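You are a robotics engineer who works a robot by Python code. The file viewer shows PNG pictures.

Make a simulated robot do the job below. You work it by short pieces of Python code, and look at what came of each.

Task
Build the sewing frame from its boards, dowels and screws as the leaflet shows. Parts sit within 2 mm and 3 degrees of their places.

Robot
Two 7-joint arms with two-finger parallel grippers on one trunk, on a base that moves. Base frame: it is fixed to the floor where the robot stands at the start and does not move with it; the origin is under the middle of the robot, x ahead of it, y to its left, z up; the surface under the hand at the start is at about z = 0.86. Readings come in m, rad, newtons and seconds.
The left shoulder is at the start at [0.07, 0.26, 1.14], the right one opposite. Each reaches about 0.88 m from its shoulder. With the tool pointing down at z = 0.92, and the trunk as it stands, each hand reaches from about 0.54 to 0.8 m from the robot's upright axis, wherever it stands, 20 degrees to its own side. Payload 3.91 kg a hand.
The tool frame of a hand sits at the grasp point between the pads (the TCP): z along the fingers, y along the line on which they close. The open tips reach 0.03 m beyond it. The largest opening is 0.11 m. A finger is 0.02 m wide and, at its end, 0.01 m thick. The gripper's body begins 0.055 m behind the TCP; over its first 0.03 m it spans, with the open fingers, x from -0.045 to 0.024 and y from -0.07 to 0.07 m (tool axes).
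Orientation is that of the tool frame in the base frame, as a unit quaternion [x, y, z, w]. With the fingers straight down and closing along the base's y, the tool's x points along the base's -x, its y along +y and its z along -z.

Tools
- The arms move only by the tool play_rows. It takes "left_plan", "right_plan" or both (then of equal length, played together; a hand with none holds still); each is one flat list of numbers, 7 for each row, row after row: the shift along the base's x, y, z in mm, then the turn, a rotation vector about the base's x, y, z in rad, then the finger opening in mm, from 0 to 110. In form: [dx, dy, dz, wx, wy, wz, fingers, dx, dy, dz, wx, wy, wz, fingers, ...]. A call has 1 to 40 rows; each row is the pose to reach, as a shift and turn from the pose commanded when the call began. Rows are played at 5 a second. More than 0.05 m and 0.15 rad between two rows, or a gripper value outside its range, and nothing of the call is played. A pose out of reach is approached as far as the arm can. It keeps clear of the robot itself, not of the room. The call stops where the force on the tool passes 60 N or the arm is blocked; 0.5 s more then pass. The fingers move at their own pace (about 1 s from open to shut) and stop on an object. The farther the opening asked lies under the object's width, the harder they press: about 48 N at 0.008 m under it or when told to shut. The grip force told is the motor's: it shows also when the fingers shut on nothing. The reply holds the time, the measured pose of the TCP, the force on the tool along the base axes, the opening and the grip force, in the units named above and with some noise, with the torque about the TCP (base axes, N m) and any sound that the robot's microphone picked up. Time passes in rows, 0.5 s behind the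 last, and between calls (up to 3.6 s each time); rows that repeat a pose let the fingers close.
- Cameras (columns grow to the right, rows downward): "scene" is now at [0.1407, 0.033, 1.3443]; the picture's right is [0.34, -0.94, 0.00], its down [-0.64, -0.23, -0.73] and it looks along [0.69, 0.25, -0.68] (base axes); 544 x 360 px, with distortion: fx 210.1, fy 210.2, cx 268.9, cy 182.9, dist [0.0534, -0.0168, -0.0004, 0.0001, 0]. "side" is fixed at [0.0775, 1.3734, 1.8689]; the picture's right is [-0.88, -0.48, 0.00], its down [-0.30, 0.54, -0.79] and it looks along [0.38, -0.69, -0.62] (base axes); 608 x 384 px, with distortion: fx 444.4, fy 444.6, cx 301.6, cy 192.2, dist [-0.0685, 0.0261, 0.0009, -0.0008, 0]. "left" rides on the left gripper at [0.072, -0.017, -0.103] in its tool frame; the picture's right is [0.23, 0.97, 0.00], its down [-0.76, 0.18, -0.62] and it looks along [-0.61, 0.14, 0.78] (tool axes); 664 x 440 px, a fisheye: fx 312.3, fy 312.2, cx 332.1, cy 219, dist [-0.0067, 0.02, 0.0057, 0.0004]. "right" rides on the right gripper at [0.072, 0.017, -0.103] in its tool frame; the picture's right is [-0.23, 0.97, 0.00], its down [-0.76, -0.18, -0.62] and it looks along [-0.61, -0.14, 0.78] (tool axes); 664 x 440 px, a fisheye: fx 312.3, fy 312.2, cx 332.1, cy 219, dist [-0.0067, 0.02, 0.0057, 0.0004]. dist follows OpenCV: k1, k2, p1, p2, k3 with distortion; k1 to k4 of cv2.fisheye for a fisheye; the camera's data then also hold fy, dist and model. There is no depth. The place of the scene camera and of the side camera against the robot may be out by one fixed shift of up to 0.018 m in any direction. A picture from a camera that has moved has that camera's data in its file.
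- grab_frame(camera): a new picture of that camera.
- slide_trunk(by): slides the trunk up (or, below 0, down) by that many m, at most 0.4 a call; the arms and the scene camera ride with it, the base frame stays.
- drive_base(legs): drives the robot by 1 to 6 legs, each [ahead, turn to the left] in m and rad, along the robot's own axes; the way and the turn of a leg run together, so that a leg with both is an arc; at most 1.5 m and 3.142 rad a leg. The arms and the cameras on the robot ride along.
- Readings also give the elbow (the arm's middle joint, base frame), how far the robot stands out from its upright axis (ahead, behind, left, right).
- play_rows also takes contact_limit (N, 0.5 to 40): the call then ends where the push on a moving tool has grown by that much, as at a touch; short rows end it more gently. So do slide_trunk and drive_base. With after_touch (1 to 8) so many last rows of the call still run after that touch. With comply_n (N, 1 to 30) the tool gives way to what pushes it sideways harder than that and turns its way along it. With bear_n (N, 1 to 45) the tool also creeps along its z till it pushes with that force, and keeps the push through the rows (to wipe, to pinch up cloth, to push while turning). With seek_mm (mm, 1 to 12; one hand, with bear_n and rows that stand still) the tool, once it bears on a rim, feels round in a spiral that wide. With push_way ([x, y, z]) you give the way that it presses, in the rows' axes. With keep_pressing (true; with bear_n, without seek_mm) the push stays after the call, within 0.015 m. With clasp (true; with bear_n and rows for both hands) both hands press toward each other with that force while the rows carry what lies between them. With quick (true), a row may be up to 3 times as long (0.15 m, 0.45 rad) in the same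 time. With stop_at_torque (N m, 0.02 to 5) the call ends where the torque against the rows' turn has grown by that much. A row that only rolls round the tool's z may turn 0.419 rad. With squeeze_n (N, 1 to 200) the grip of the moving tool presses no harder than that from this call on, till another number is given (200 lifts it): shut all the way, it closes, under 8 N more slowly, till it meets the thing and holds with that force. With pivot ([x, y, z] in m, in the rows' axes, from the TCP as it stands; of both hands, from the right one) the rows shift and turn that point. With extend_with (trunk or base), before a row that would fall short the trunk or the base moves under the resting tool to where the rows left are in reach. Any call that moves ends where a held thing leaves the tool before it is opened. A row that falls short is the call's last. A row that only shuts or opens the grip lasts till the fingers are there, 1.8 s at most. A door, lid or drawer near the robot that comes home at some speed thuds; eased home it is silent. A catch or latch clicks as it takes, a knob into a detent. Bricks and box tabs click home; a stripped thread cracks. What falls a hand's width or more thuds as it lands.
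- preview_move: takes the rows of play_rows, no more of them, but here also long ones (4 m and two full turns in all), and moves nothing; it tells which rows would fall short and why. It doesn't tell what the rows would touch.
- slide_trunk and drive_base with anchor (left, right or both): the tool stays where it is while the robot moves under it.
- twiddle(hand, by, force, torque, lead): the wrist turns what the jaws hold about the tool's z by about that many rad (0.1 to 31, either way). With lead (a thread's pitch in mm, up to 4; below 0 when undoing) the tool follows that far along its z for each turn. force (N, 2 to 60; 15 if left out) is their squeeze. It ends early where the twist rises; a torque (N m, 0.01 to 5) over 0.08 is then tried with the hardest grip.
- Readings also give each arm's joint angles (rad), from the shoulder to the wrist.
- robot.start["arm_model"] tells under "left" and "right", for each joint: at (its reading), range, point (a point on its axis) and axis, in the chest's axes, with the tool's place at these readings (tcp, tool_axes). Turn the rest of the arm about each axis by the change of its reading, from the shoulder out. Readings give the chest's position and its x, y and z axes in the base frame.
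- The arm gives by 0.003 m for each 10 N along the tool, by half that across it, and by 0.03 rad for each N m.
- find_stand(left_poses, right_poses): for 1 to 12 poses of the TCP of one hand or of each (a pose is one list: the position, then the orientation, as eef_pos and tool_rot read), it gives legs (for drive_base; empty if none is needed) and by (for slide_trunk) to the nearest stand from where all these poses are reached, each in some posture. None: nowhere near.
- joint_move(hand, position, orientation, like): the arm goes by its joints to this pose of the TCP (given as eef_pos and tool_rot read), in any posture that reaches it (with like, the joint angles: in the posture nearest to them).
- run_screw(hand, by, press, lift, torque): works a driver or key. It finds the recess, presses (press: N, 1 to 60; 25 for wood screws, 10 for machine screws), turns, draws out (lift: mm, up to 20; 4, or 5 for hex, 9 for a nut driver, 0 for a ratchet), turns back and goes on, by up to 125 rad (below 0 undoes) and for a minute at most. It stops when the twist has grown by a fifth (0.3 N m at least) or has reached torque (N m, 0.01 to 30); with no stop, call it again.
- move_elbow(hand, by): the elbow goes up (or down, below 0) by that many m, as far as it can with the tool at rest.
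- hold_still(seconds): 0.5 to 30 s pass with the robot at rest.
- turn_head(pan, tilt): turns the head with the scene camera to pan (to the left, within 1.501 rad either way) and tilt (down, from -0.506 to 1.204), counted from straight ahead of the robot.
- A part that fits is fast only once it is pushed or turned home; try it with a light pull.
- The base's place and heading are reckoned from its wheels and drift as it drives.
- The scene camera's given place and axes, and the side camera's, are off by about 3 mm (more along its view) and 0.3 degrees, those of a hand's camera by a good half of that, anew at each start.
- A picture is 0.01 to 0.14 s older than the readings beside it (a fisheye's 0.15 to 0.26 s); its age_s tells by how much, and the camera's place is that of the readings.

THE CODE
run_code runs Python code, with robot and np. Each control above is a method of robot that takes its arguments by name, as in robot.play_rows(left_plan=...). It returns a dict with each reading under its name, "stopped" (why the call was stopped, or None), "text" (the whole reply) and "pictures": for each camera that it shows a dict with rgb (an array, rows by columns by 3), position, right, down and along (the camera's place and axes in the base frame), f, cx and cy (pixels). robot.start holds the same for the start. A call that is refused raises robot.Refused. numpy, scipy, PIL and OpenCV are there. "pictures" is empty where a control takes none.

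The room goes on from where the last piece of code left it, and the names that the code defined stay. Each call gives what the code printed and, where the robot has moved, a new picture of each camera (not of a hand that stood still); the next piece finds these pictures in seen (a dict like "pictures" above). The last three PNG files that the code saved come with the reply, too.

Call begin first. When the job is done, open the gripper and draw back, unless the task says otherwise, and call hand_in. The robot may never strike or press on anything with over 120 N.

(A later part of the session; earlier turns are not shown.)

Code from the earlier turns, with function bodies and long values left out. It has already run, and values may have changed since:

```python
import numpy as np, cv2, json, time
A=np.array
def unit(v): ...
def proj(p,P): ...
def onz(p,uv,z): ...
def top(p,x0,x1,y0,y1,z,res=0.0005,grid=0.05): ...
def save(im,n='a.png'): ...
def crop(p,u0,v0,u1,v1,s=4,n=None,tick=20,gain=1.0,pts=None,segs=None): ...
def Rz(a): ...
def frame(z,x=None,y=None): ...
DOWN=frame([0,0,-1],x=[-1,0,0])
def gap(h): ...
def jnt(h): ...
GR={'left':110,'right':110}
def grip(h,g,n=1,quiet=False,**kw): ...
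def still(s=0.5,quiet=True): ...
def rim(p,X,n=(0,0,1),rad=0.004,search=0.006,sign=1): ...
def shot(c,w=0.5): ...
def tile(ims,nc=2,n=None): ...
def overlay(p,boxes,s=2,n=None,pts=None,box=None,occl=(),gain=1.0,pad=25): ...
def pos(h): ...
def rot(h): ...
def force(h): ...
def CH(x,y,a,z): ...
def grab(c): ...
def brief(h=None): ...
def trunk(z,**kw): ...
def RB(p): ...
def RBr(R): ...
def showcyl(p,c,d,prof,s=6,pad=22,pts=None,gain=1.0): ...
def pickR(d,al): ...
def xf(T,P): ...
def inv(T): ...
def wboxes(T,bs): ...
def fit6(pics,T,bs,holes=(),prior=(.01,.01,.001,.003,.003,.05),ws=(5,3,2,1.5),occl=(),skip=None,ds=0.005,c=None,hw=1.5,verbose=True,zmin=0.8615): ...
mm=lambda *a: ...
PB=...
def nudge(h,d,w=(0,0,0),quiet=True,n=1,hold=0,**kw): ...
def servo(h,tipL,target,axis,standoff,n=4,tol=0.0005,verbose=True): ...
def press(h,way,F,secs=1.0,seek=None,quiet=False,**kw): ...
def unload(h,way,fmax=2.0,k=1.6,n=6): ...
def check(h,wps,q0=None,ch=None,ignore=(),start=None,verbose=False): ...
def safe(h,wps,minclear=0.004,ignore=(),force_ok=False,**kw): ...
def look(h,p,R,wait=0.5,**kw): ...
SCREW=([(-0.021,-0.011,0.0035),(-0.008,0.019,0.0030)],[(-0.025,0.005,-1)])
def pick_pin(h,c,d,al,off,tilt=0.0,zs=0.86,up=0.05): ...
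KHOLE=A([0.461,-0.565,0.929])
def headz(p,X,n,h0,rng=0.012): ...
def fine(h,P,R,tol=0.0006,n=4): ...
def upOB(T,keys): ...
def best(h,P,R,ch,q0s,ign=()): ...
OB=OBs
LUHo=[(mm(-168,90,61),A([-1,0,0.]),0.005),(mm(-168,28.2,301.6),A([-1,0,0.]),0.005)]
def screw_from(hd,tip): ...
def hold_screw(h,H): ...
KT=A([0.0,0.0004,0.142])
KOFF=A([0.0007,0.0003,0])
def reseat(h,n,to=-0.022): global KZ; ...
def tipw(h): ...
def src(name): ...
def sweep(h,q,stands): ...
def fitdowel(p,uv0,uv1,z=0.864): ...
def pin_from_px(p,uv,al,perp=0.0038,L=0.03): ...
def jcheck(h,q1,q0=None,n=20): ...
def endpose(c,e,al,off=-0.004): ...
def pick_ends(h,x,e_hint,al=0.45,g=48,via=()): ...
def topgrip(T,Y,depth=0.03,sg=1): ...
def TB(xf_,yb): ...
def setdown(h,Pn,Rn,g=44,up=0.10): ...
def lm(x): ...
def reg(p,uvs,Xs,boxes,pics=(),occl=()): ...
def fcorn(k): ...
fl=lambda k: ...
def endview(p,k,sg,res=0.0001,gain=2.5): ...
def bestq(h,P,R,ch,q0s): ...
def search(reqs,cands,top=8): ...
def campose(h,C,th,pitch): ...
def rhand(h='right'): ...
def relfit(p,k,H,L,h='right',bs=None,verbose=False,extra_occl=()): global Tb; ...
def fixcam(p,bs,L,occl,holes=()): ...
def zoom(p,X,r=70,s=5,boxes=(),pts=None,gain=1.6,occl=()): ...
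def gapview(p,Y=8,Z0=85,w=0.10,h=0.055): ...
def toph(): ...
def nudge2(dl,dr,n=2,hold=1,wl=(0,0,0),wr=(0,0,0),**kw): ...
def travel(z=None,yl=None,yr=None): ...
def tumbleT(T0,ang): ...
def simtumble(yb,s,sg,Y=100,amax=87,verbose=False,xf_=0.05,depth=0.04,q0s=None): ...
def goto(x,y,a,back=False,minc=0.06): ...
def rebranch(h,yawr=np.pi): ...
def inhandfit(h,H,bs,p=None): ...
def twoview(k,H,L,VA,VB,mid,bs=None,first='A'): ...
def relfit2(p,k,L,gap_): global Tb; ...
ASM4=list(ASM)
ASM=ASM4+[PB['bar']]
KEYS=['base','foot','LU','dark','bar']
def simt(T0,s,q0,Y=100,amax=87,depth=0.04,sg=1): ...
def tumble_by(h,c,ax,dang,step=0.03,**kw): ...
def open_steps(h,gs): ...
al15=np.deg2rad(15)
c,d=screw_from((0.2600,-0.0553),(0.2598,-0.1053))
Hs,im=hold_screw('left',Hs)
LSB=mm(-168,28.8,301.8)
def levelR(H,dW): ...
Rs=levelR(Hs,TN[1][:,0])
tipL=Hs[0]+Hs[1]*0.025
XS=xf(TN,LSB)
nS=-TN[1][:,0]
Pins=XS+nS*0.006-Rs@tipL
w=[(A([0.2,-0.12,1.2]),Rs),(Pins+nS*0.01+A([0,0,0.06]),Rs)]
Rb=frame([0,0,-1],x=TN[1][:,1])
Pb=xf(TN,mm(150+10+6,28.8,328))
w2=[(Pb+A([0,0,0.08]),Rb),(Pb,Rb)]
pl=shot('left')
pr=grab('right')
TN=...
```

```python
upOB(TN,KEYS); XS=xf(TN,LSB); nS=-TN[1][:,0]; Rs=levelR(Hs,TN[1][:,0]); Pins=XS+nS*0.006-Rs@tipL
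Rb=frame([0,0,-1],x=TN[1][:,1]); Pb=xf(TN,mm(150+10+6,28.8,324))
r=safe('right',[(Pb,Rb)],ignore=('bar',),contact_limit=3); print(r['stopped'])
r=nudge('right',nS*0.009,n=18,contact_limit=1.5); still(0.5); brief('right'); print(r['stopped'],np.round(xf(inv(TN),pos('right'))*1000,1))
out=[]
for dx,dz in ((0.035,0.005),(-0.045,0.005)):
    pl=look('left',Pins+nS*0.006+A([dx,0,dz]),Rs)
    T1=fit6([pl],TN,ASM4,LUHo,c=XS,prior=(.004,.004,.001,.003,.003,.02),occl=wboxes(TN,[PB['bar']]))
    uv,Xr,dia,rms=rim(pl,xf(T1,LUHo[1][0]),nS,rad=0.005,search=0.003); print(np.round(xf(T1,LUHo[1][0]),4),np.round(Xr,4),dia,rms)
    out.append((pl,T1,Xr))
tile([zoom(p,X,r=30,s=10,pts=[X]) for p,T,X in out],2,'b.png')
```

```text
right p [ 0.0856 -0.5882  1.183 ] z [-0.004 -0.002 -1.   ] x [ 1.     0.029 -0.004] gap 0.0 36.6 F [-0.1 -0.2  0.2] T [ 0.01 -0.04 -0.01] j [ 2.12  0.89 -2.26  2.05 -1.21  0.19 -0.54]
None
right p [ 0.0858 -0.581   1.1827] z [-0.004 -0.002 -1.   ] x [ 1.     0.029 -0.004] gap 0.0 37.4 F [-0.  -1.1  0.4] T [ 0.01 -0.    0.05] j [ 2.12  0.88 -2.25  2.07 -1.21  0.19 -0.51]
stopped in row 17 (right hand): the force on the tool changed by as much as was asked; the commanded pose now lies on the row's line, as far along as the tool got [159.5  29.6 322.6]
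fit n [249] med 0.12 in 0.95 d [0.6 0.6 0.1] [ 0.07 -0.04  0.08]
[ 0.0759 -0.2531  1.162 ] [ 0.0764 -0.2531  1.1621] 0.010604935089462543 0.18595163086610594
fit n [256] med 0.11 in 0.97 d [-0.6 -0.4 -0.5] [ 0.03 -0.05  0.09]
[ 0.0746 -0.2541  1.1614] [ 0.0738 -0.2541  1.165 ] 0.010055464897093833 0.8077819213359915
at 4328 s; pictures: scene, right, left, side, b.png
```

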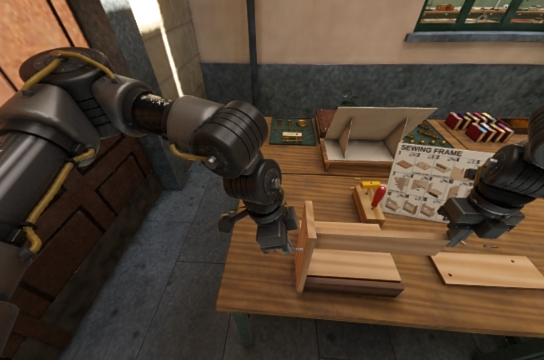

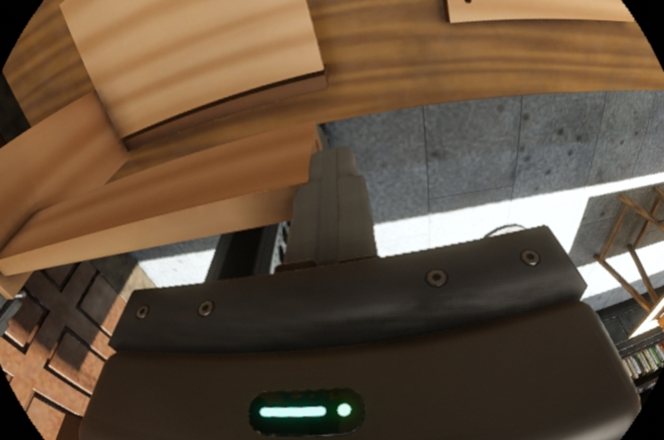

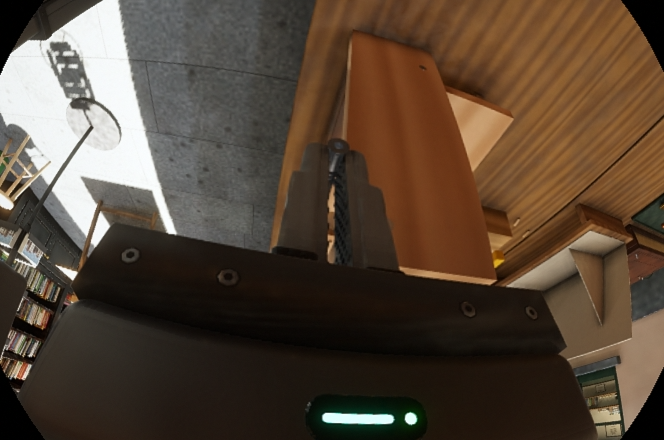

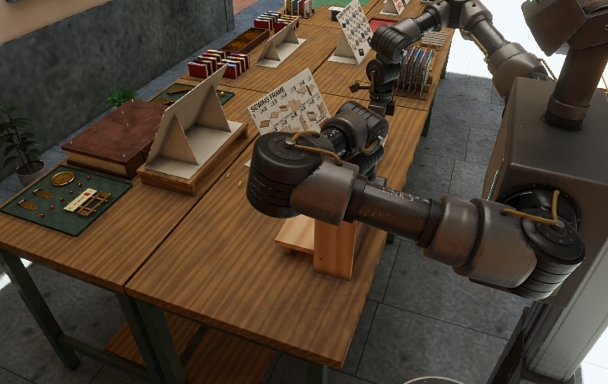

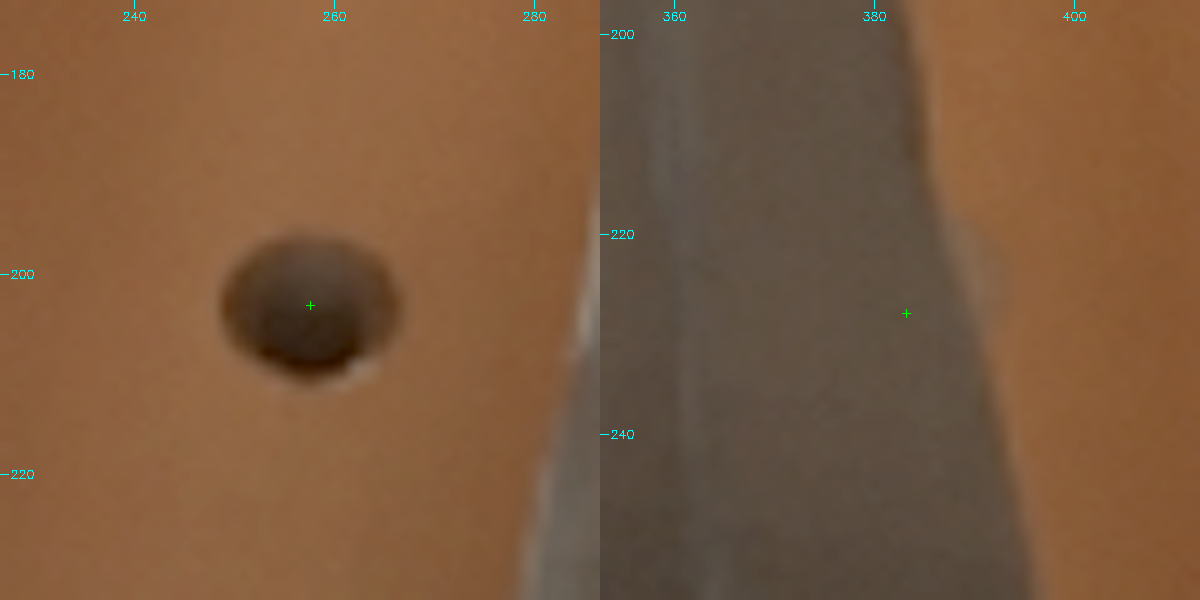

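```python
TN=out[0][1]; LS12=xf(inv(TN),out[0][2]); print(LS12*1000)
def tgtN(L):
    def f(p):
        global TN
        TN=fit6([p],TN,ASM4,LUHo[:1],c=xf(TN,L),prior=(.003,.003,.001,.003,.003,.02),occl=wboxes(TN,[PB['bar']])); return xf(TN,L)
    return f
XS=xf(TN,LS12); Pins=XS+nS*0.008-Rs@tipL
safe('left',[(Pins,Rs)],quiet=True); fine('left',Pins,Rs)
p,X,e=servo('left',tipL,tgtN(LS12),-nS,0.004)
r=nudge('left',-nS*0.034,n=34,contact_limit=3); still(0.5)
print(r['stopped'],'tip',np.round((pos('left')+rot('left')@tipL-X)*1000,1),np.round(force('left'),1),np.round(force('right'),1))
p=grab('left'); ps=grab('scene'); tile([crop(p,260,110,420,270,5,gain=1.5),crop(ps,260,200,340,280,10,gain=1.3)],2,'a.png')
```

```text
[-167.9993   28.765   301.6948]
fit n [232] med 0.09 in 0.99 d [-0.3 -1.9 -0.4] [ 0.06 -0.04  0.05]
  err [ 0.66 -4.6  -0.3 ]
fit n [230] med 0.09 in 0.97 d [-0.4  0.8 -0.4] [-0.01  0.02 -0.03]
  err [-0.21 -0.22  0.35]
stopped in row 17 (left hand): the force on the tool changed by as much as was asked; the commanded pose now lies on the row's line, as far along as the tool got tip [  1.4 -11.1  -0.1] [0.2 0.1 0. ] [ 0.1 -1.6  0.4]
at 4337 s; pictures: scene, left, side, a.png
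```

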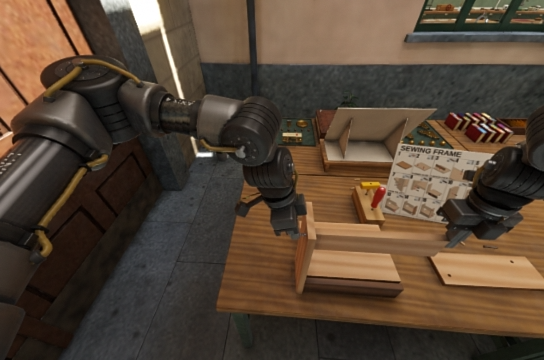

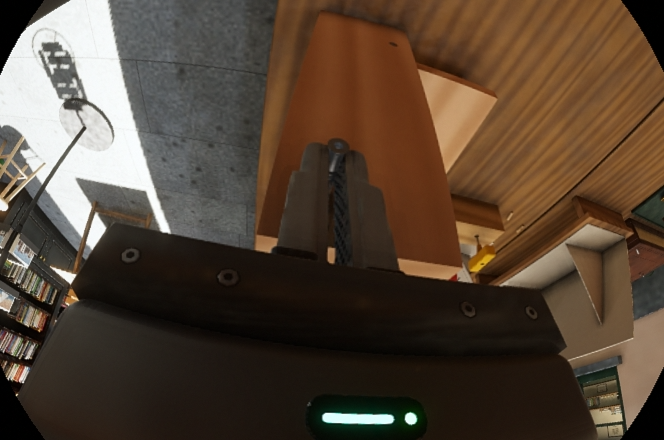

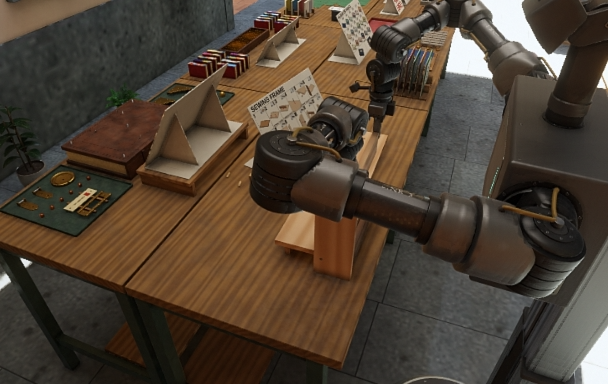

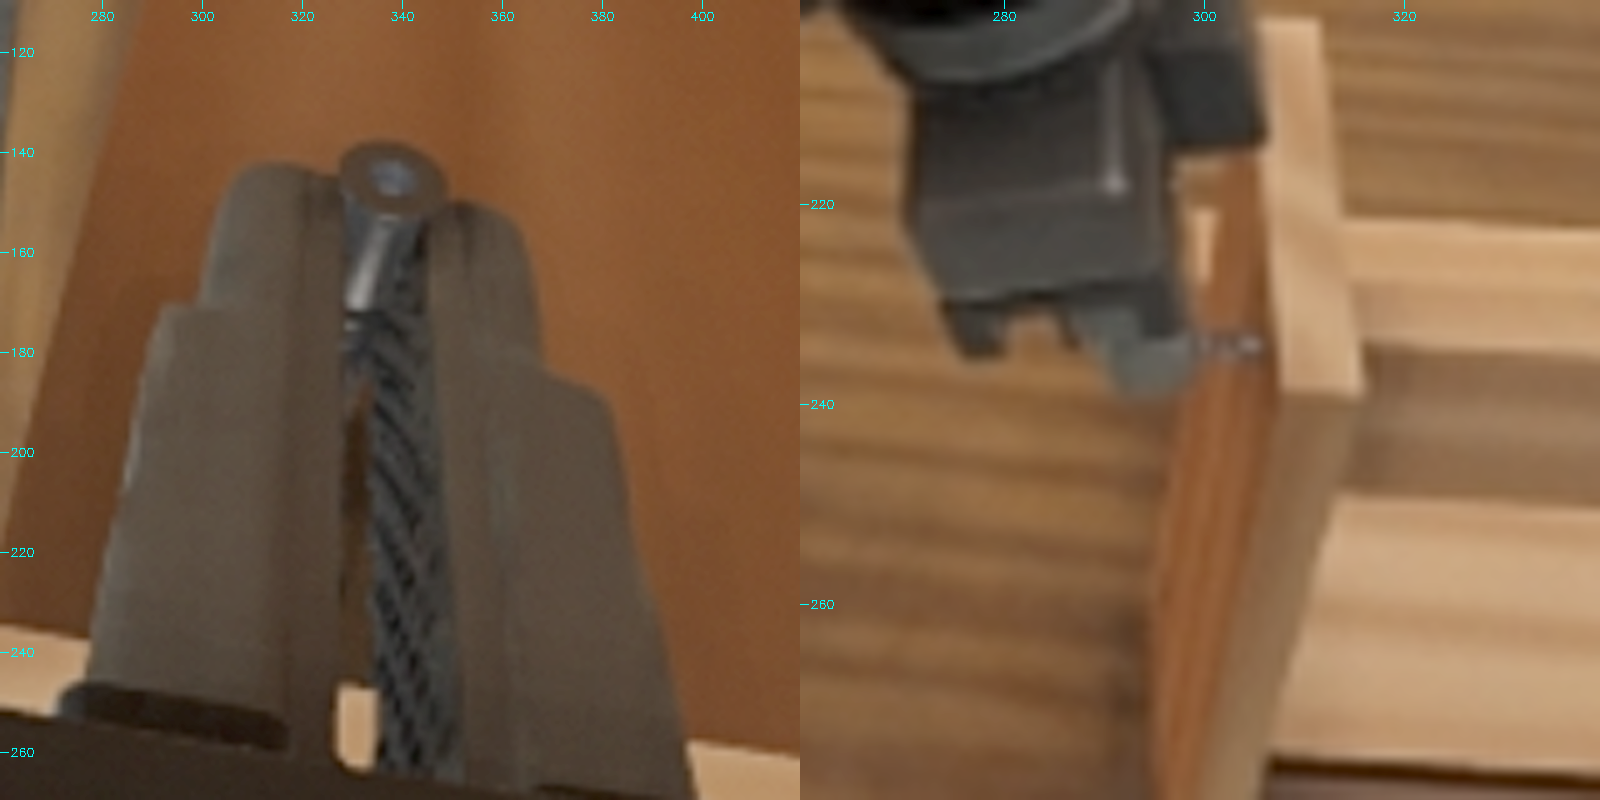

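```python
for i in range(3):
    r=nudge('left',-nS*0.014,n=14,contact_limit=3.5); still(0.5)
    dep=(pos('left')+rot('left')@tipL-X)
    print(bool(r['stopped']),'tip',np.round(dep*1000,1),np.round(force('left'),1),np.round(force('right'),1))
    if force('left')@nS>1.5 or -dep@nS>0.0195: break
```

```text
True tip [  0.5 -18.5  -0.3] [-0.3  0.1  0. ] [ 0.1 -1.2 -0.4]
True tip [  0.4 -21.1   0.5] [-0.3  2.   0.3] [ 0.2 -3.  -0.8]
at 4342 s; pictures: scene, left, side
```

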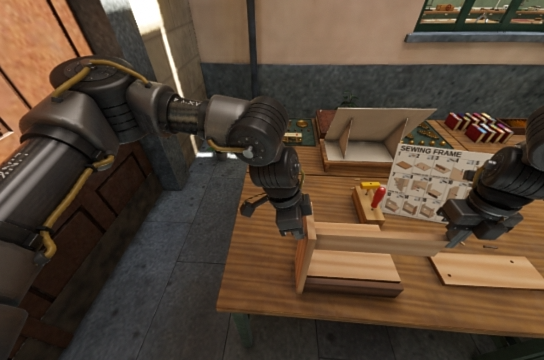

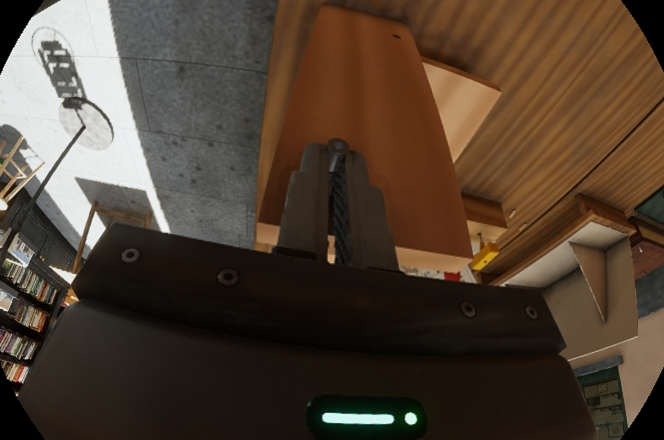

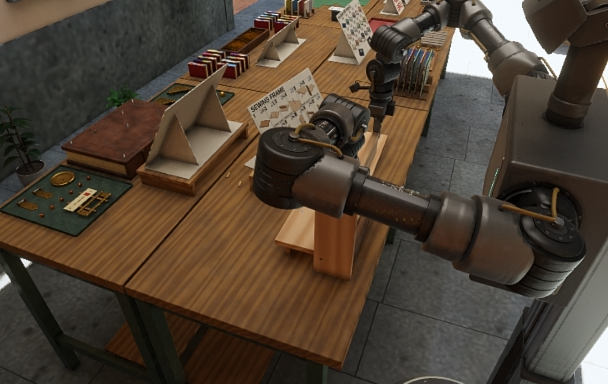

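```python
press('left',-nS,6,secs=1.6); print(np.round((pos('left')+rot('left')@tipL-X)*1000,1),np.round(force('right'),1))
unload('left',-nS,1.5); grip('left',12,1,quiet=True); grip('left',30,2,quiet=True)
p1=shot('left')
nudge('left',A([0,0,0.02]),n=4); nudge('left',A([0.0,0,0.03])+nS*0.01,n=4)
p2=shot('left'); tgtN(LS12)(p2); XS=xf(TN,LS12)
hz,sc=headz(p2,XS,nS,0.029,0.006); print(hz,sc)
tile([showcyl(p,XS+nS*(0.029-0.025),-nS,SCREW,s=7,gain=1.5,pts=[XS+nS*0.029]) for p in (p1,p2)],2,'a.png')
```

```text
press moved [-0.  -0.2  0.1] F [-0.2  4.5  0.9] T [ 0.09 -0.01  0.  ] None
[  0.4 -21.2   0.5] [-0.1 -3.2 -0.5]
fit n [228] med 0.08 in 0.98 d [-0.7 -0.4  0.2] [ 0.01  0.1  -0.07]
0.028499999999999966 20.041199
at 4351 s; pictures: scene, left, side, a.png
```

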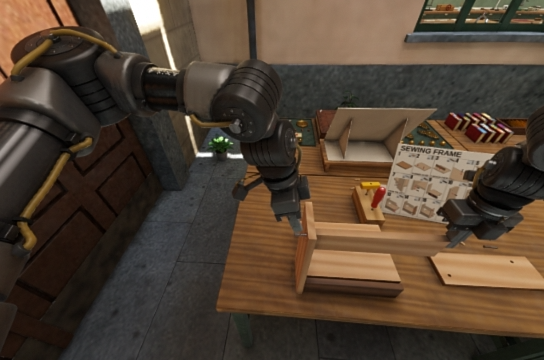

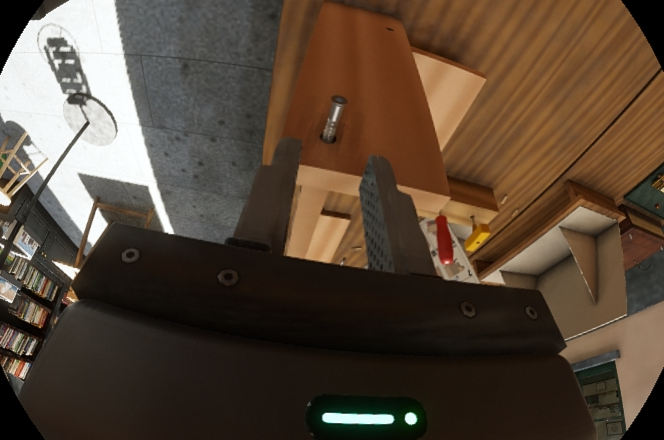

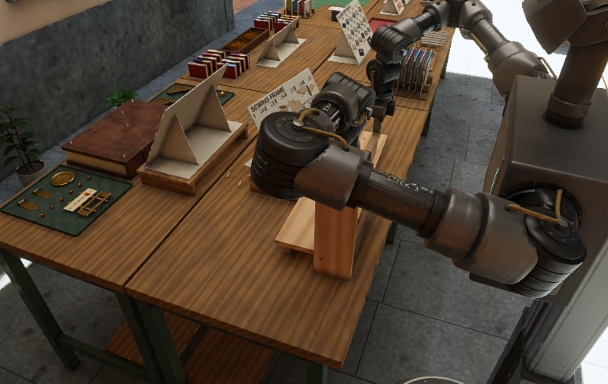

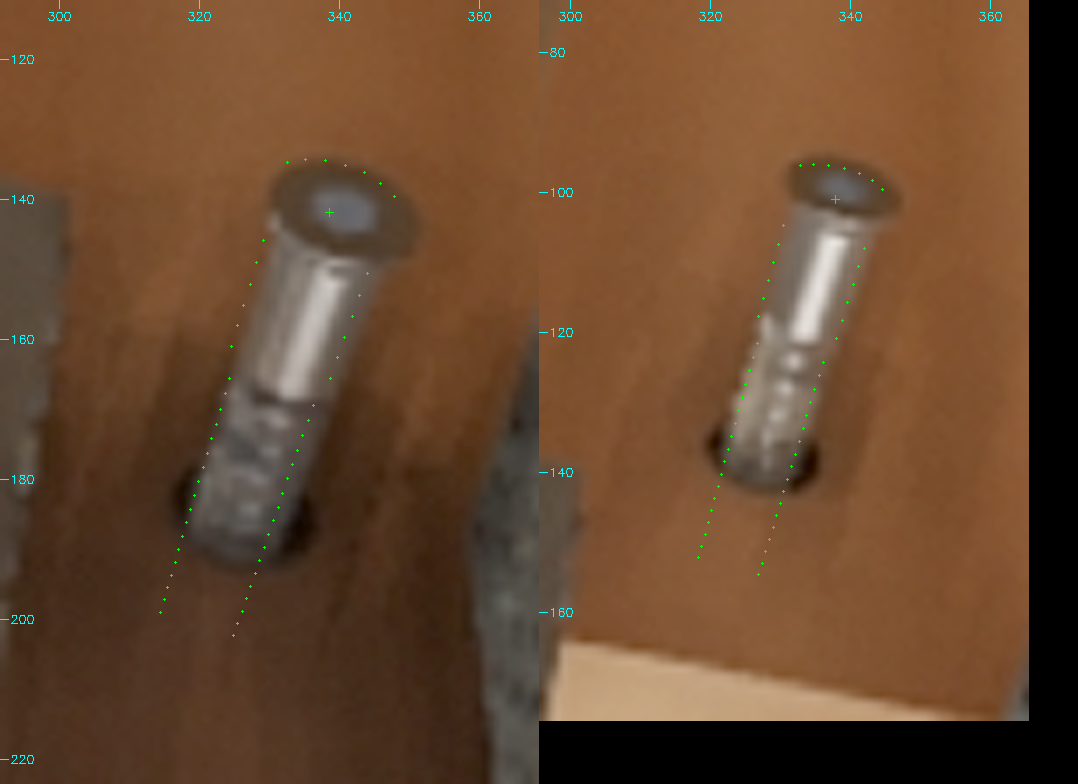

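```python
for n in ['key_pick','keylook','keymark','setkey','reseat','key_back','restraighten','tipw','search','best','iks','jcheck','jmove','rebranch']:
    try: src(n)
    except Exception as e: print(n,'?',e)
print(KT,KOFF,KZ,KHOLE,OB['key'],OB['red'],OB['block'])
OB['screw']=[(XS+nS*0.015,TN[1],A([0.015,0.005,0.005]))]
nudge('right',-nS*0.012,n=3); nudge('right',[0,0,0.09],n=4); nudge('left',A([0,0,0.04])+nS*0.03,n=3); brief()
```

```text
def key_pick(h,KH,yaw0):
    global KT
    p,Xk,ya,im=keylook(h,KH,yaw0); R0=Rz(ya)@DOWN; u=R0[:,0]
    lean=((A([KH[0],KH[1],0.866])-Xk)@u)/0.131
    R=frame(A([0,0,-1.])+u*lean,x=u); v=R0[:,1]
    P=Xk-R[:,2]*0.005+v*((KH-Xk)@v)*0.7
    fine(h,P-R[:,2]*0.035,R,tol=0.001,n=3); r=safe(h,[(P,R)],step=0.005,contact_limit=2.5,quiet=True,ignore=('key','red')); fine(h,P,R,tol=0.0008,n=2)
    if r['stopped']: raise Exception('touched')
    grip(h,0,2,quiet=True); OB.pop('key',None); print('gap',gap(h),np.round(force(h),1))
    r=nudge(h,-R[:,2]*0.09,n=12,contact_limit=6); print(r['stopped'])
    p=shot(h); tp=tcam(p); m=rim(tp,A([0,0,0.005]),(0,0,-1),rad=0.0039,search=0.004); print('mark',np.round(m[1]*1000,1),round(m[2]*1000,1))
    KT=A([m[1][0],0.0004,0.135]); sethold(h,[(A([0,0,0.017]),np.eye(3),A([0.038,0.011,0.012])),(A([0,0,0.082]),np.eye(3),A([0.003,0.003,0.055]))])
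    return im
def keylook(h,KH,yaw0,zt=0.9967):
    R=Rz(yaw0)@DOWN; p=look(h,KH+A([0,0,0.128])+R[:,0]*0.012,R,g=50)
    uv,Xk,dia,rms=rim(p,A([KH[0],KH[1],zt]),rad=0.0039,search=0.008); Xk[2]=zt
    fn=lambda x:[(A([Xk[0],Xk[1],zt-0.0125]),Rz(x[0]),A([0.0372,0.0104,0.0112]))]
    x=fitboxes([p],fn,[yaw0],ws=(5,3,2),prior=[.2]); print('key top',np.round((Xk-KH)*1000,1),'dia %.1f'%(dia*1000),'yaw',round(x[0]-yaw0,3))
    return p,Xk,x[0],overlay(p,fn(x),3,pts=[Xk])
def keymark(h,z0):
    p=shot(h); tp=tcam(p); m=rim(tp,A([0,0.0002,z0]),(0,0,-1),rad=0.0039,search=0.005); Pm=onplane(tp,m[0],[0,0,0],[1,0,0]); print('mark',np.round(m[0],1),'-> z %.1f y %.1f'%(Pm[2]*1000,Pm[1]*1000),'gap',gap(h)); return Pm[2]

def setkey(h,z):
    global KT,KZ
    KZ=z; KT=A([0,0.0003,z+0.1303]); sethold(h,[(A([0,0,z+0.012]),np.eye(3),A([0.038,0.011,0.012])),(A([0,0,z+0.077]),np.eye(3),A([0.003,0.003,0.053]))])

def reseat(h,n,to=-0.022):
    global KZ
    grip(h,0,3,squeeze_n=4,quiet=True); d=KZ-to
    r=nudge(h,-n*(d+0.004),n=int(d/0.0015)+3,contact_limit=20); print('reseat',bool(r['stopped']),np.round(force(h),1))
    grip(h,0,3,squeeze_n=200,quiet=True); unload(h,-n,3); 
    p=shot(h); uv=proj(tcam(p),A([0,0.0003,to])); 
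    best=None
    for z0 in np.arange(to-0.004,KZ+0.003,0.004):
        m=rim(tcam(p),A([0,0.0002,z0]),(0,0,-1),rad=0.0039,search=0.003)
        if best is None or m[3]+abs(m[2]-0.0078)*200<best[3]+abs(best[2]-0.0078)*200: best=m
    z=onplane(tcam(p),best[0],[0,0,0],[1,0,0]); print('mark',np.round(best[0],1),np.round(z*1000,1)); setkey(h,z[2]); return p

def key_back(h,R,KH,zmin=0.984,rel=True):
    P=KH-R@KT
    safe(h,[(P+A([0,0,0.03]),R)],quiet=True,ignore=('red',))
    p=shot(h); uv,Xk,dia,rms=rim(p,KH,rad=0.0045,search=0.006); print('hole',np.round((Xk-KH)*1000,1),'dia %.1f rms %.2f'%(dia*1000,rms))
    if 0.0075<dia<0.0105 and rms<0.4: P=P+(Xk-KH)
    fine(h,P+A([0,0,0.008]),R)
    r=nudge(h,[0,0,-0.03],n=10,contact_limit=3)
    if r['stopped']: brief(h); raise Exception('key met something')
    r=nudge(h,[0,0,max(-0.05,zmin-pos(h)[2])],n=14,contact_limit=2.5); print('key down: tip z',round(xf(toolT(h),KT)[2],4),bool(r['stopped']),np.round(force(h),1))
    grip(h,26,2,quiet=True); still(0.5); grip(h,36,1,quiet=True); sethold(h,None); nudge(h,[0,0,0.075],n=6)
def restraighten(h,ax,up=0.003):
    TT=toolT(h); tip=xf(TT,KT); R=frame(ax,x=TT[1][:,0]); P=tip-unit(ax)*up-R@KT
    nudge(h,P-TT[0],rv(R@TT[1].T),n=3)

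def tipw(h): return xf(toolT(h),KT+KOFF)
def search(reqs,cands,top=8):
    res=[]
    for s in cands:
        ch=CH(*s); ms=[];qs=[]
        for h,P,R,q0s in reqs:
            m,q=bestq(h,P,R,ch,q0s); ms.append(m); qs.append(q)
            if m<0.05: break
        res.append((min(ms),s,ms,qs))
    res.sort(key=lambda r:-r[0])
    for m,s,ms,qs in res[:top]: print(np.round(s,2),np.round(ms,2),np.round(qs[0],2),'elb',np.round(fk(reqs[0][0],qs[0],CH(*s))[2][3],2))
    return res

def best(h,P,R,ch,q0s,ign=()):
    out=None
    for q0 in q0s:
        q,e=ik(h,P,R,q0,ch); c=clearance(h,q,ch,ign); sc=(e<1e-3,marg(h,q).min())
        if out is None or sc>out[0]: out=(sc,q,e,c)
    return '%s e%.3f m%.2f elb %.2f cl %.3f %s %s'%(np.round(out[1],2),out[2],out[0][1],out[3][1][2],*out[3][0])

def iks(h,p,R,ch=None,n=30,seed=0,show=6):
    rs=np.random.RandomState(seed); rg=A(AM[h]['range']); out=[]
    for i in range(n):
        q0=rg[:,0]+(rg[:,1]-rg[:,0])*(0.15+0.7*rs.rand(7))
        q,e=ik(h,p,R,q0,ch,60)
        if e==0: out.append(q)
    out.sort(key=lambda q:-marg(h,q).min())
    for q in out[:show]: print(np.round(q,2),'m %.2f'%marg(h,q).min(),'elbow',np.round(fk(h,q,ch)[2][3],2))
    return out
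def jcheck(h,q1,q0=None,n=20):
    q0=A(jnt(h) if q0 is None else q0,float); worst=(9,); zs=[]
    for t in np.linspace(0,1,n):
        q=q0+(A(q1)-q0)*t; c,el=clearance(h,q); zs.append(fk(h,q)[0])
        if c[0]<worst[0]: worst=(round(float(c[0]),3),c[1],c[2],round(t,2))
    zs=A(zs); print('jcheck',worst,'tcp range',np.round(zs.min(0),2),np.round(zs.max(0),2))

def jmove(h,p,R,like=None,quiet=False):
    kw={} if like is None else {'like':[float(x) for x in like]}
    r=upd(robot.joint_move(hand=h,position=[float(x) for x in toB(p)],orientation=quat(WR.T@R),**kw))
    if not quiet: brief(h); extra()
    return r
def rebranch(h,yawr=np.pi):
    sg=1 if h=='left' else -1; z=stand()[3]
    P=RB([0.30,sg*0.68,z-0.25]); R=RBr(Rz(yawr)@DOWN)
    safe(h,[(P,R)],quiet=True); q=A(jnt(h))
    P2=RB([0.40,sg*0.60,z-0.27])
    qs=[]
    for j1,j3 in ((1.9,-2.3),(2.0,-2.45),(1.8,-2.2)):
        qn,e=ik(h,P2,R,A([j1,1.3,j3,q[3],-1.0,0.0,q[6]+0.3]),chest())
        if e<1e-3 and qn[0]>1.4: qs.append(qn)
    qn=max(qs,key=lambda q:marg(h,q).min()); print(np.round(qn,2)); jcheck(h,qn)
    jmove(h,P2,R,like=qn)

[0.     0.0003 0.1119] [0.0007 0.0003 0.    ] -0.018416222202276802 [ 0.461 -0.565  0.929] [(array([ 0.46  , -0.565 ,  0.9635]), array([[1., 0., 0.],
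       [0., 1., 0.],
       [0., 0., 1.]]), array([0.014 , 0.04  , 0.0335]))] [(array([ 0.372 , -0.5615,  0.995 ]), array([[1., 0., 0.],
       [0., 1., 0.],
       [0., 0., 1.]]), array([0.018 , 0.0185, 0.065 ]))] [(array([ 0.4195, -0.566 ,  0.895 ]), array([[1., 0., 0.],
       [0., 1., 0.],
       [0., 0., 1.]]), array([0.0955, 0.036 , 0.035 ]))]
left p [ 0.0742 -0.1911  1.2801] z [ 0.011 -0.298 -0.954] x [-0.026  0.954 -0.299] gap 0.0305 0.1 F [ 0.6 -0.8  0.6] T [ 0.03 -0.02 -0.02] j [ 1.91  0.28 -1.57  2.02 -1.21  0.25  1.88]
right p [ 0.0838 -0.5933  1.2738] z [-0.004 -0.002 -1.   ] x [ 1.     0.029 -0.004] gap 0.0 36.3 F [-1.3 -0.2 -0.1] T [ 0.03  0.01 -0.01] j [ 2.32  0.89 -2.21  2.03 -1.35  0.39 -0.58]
at 4354 s; pictures: scene, right, left, side
```

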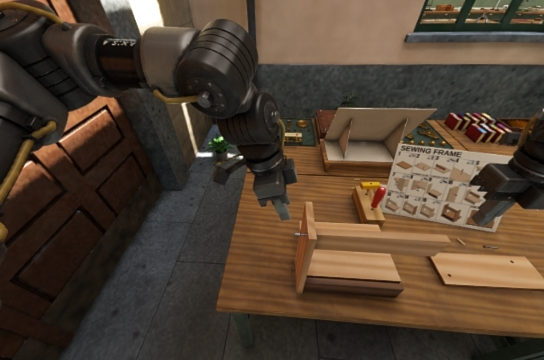

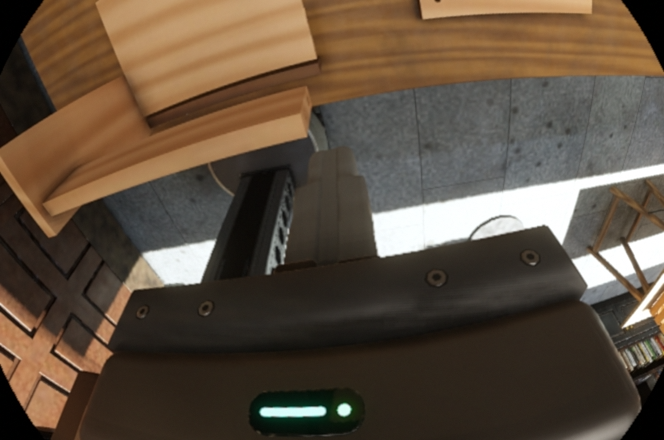

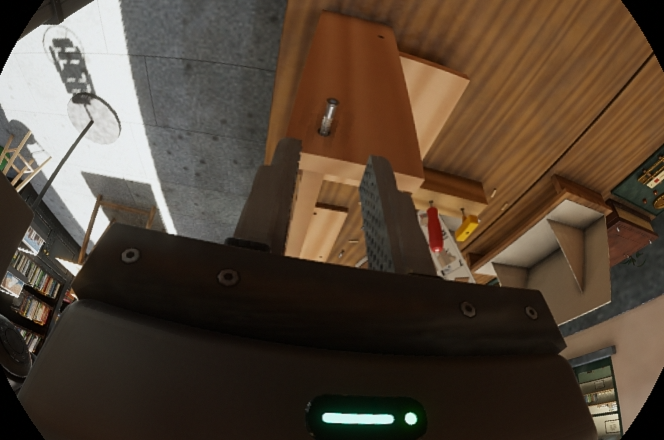

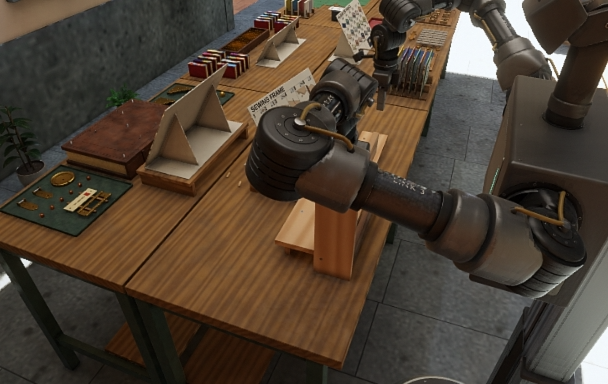

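```python
src('bestq'); src('drive'); src('sweep')
yk=1.5*np.pi+0.1; Rk=Rz(yk)@DOWN
ql=A(jnt('left'))
for s in [(x,y,a,z) for x in (-0.26,-0.3) for y in (-0.3,-0.45,-0.6) for a in (-0.3,-0.6,-0.9) for z in (1.38,)]:
    ch=CH(*s); print(s,best('left',A([0.461,-0.565,0.983]),Rk,ch,[ql],('key','red','block')),'|',best('left',A([0.461,-0.565,1.1]),Rk,ch,[ql],('key','red','block')))
```

```text
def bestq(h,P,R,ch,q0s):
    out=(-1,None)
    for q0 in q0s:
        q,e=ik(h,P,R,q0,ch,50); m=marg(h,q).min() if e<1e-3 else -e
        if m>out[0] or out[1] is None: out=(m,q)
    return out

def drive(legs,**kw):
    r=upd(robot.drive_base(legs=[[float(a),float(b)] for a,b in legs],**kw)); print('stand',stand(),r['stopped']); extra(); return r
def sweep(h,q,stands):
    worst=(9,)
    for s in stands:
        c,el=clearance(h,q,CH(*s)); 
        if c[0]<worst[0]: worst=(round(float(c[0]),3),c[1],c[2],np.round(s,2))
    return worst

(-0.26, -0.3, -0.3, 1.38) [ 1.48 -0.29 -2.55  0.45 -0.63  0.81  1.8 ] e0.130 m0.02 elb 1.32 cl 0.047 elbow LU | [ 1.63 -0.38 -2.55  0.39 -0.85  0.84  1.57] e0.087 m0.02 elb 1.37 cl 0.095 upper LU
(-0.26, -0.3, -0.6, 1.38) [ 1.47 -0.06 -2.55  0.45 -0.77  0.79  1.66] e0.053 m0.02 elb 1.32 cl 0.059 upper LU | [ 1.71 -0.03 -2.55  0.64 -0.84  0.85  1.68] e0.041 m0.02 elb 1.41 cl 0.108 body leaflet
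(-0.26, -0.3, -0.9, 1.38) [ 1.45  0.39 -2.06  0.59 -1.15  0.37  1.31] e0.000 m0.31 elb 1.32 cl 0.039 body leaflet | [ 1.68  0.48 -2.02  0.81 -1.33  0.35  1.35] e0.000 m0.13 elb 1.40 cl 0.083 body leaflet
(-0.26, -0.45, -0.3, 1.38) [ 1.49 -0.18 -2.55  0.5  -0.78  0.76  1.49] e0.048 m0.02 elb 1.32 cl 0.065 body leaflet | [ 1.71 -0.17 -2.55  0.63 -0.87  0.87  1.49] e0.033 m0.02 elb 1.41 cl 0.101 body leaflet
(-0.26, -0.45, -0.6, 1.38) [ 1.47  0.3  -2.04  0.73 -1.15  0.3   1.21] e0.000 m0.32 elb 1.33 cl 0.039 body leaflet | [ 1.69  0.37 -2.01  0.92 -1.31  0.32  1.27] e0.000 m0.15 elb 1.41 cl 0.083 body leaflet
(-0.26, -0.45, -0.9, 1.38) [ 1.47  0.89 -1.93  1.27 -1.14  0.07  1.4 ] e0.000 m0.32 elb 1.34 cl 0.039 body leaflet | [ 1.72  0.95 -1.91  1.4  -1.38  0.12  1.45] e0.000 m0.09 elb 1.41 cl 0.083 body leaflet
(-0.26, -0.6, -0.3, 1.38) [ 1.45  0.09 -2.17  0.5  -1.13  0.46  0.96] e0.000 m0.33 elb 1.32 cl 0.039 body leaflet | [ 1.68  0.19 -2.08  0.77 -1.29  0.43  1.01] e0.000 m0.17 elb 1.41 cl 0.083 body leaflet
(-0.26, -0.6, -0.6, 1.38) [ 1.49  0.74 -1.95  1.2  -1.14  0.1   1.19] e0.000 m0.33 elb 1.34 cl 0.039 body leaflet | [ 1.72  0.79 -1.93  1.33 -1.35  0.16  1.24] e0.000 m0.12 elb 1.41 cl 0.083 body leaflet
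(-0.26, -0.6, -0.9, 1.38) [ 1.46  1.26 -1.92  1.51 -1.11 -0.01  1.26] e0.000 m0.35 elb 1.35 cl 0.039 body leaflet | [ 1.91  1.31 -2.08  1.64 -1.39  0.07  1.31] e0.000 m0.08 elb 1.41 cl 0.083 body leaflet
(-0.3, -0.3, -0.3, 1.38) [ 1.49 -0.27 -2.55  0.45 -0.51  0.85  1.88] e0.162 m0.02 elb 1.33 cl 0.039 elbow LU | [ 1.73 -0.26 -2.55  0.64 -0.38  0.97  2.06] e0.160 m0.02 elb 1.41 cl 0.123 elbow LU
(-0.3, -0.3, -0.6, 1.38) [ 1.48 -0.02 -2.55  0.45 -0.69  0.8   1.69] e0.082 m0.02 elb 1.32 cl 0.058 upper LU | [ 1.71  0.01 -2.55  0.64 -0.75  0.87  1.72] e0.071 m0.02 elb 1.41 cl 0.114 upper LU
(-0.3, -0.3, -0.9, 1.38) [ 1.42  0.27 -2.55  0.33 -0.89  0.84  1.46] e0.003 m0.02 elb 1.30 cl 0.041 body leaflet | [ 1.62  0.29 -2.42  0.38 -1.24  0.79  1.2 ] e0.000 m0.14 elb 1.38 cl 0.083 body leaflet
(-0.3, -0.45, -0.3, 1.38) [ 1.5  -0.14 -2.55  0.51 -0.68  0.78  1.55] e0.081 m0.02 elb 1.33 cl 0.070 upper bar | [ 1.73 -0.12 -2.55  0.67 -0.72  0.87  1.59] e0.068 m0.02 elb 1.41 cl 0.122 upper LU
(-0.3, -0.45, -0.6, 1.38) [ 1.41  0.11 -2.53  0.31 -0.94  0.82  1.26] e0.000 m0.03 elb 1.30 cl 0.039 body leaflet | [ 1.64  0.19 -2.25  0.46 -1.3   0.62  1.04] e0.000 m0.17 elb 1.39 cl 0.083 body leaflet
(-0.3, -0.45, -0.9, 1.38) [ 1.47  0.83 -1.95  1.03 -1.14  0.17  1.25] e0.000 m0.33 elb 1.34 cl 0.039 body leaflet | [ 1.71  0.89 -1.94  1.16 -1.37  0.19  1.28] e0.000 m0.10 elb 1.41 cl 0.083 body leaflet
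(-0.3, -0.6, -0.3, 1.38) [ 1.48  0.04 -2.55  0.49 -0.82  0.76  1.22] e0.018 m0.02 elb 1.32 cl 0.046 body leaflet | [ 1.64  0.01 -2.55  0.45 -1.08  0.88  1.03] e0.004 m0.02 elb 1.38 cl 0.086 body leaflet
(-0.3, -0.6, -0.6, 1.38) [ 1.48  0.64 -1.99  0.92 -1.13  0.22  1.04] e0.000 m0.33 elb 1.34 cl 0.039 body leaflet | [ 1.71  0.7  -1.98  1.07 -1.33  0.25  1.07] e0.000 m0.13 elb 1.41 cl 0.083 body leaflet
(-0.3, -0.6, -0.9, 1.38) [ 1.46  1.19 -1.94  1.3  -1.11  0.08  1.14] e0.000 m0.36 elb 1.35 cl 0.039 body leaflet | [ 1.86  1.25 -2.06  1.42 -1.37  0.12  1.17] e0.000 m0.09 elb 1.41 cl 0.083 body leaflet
at 4354 s; pictures: none, as the robot has not moved
```

```python
GR['left']=50; GR['right']=60
safe('left',[(RB([0.46,0.2,1.31]),RBr(Rz(1.5*np.pi+0.5)@DOWN))]); safe('right',[(RB([0.45,-0.33,1.31]),RBr(Rz(np.pi)@DOWN))])
goto(-0.26,-0.47,-0.8)
ps=shot('scene'); pl=grab('left')
save(overlay(pl,wboxes(TN,ASM)+OB['block']+OB['RU'],2,box=(0,0,664,300)),'a.png')
```

```text
left p [ 0.1022 -0.0095  1.3093] z [ 0.  0. -1.] x [-0.462  0.887  0.   ] gap 0.0503 0.0 F [-0.  -0.5 -0.2] T [-0.01  0.02 -0.03] j [ 2.25  0.49 -1.98  2.04 -1.24  0.5   2.01]
  (elbow [-0.01  0.21  1.62] model [0.01 0.22 1.58] [(5, 0.01)] )
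right p [ 0.0845 -0.5394  1.3095] z [-0.002 -0.004 -1.   ] x [ 1.    -0.017 -0.002] gap 0.0603 0.1 F [-0.5 -0.4  0.1] T [ 0.    0.01 -0.01] j [ 2.38  0.76 -2.18  2.07 -1.3   0.49 -0.37]
[[0.0, -1.19], [0.29, 0.0], [0.0, 0.41]] ((0.15, 'upper', 'bar', array([-0.26, -0.47, -1.21,  1.41])), (0.186, 'body', 'bar', array([-0.36, -0.2 , -0.15,  1.41])))
stand [-0.269  -0.4759 -0.8305  1.4106] None
at 4365 s; pictures: scene, right, left, side, a.png
```

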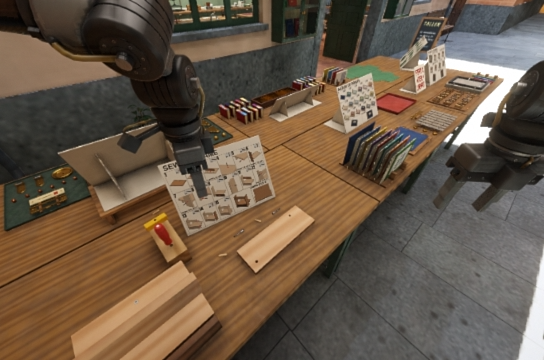

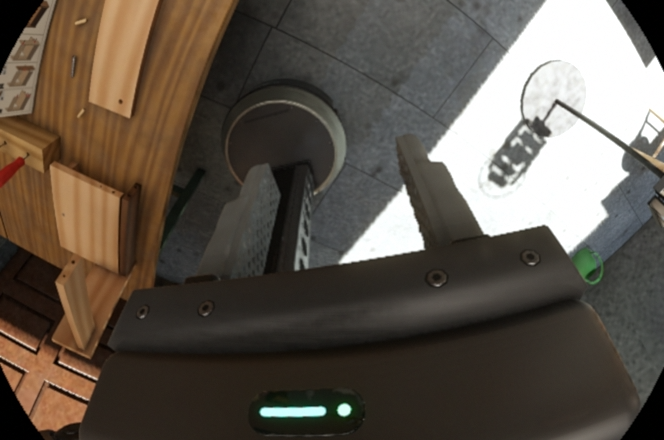

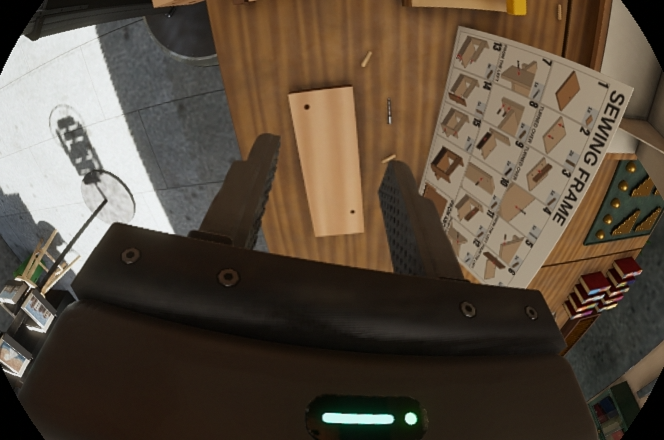

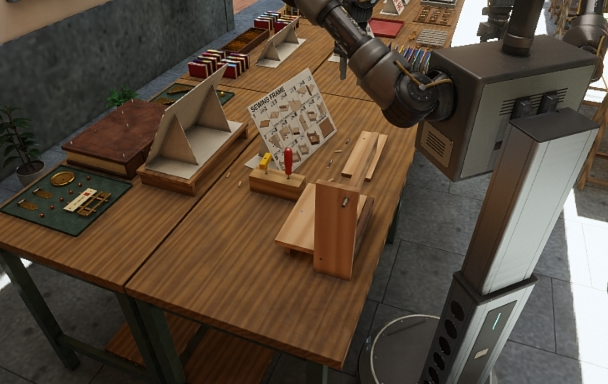

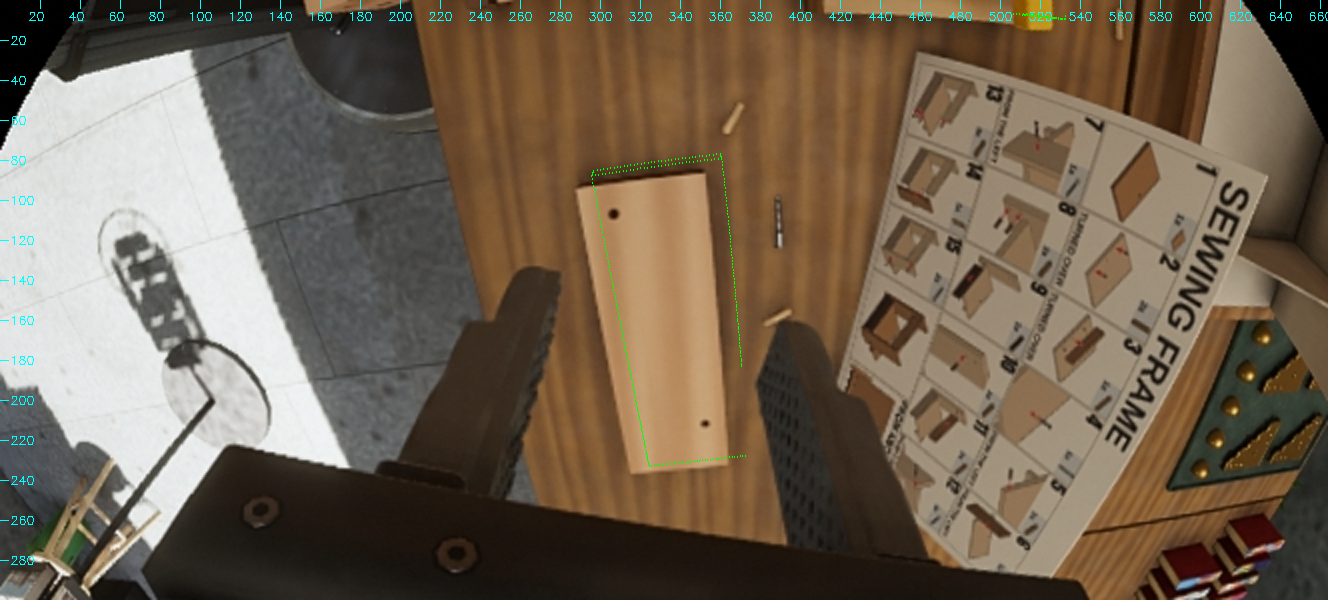

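```python
c_,R_,h_=OB['RU'][0]
C=[c_+R_@(h_*A([a,b,c])) for a in(-1,1) for b in(-1,1) for c in(-1,1)]; C=[x for x in C if x[2]>0.87]
uvs=[(288,93.5),(352.5,87),(363.5,232.5),(315.5,236.5)]
Xs=[min(C,key=lambda x:np.linalg.norm(proj(pl,x)-A(uv))) for uv in uvs]
reg(pl,uvs,Xs,OB['RU'],[ps])
w=[(A([0.36,-0.55,1.2]),Rk),(A([0.45,-0.55,1.15]),Rk)]
print(check('left',w)); safe('left',w)
pl=shot('left'); save(overlay(pl,OB['block']+OB['key'],2,pts=[KHOLE,A([0.461,-0.565,0.9967])]),'a.png')
```

```text
coarse [-18.3 -12.1   0. ] -1.41
n [155] med 0.08 in 1.00
[-0.0028  0.0002  0.0024]
stand [-0.2604 -0.4746 -0.8084  1.4102]
{'clear': 0.121, 'part': 'body', 'what': 'leaflet', 'err': 0.0, 'elbow': 1.496, 'q': array([ 1.97,  0.83, -2.31,  1.51, -1.15,  0.29,  1.55]), 'tight': []}
left p [ 0.4503 -0.5511  1.1487] z [ 0.001 -0.001 -1.   ] x [-0.095  0.995 -0.002] gap 0.0503 0.0 F [ 0.3 -1.2  0.4] T [ 0.02 -0.02 -0.02] j [ 1.93  0.85 -2.24  1.49 -1.19  0.26  1.52]
at 4368 s; pictures: scene, left, side, a.png
```

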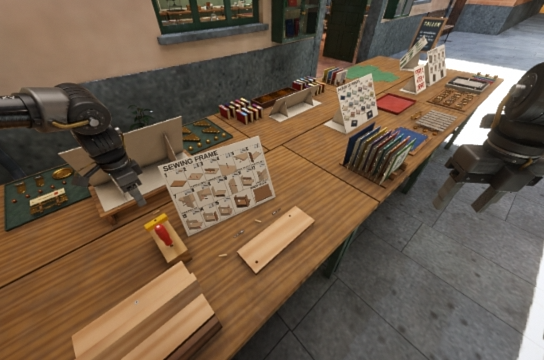

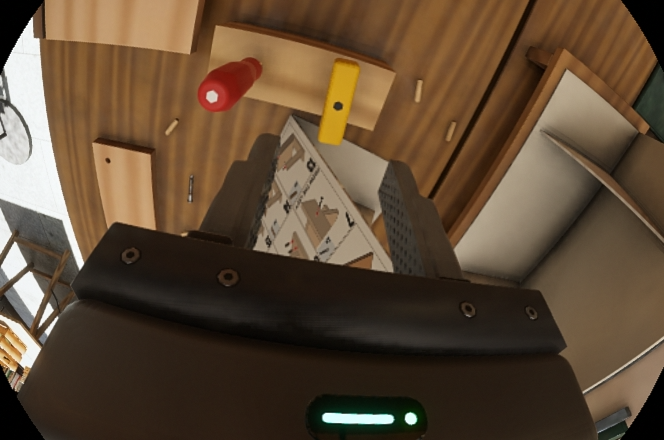

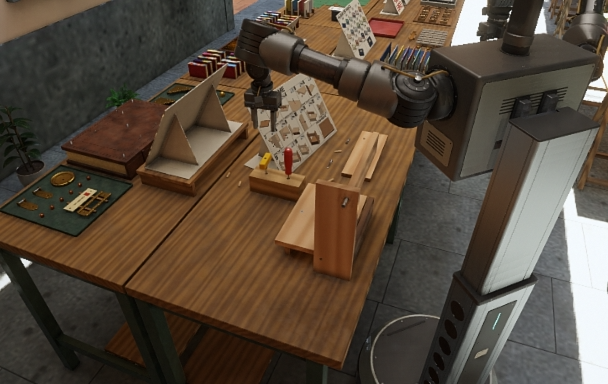

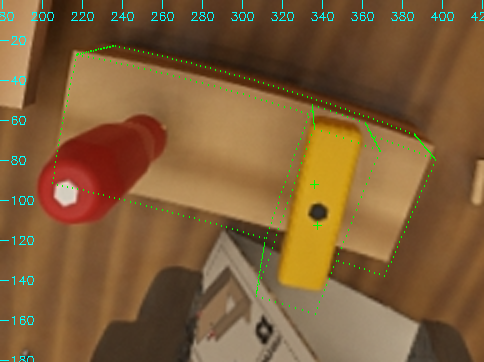

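```python
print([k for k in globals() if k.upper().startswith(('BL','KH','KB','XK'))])
print('red',onz(pl,(212,96),1.058),'key',onz(pl,(338,106),0.9967))
for uv in [(215,25.5),(396,73),(373,130)]: print(np.round(onz(pl,uv,0.929),4))
for uv in [(419,91),(451,132),(172,127),(191,188)]: print(np.round(onz(pl,uv,0.864),4))
save(top(pl,0.30,0.54,-0.64,-0.49,0.929,res=0.00025,grid=0.01),'a.png')
```

```text
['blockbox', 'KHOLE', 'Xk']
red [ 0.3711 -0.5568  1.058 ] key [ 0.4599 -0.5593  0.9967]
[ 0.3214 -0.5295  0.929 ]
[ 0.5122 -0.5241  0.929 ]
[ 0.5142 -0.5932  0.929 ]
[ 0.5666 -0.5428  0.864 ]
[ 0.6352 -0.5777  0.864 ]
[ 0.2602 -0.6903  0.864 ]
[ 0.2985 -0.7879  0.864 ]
at 4368 s; pictures: a.png
```

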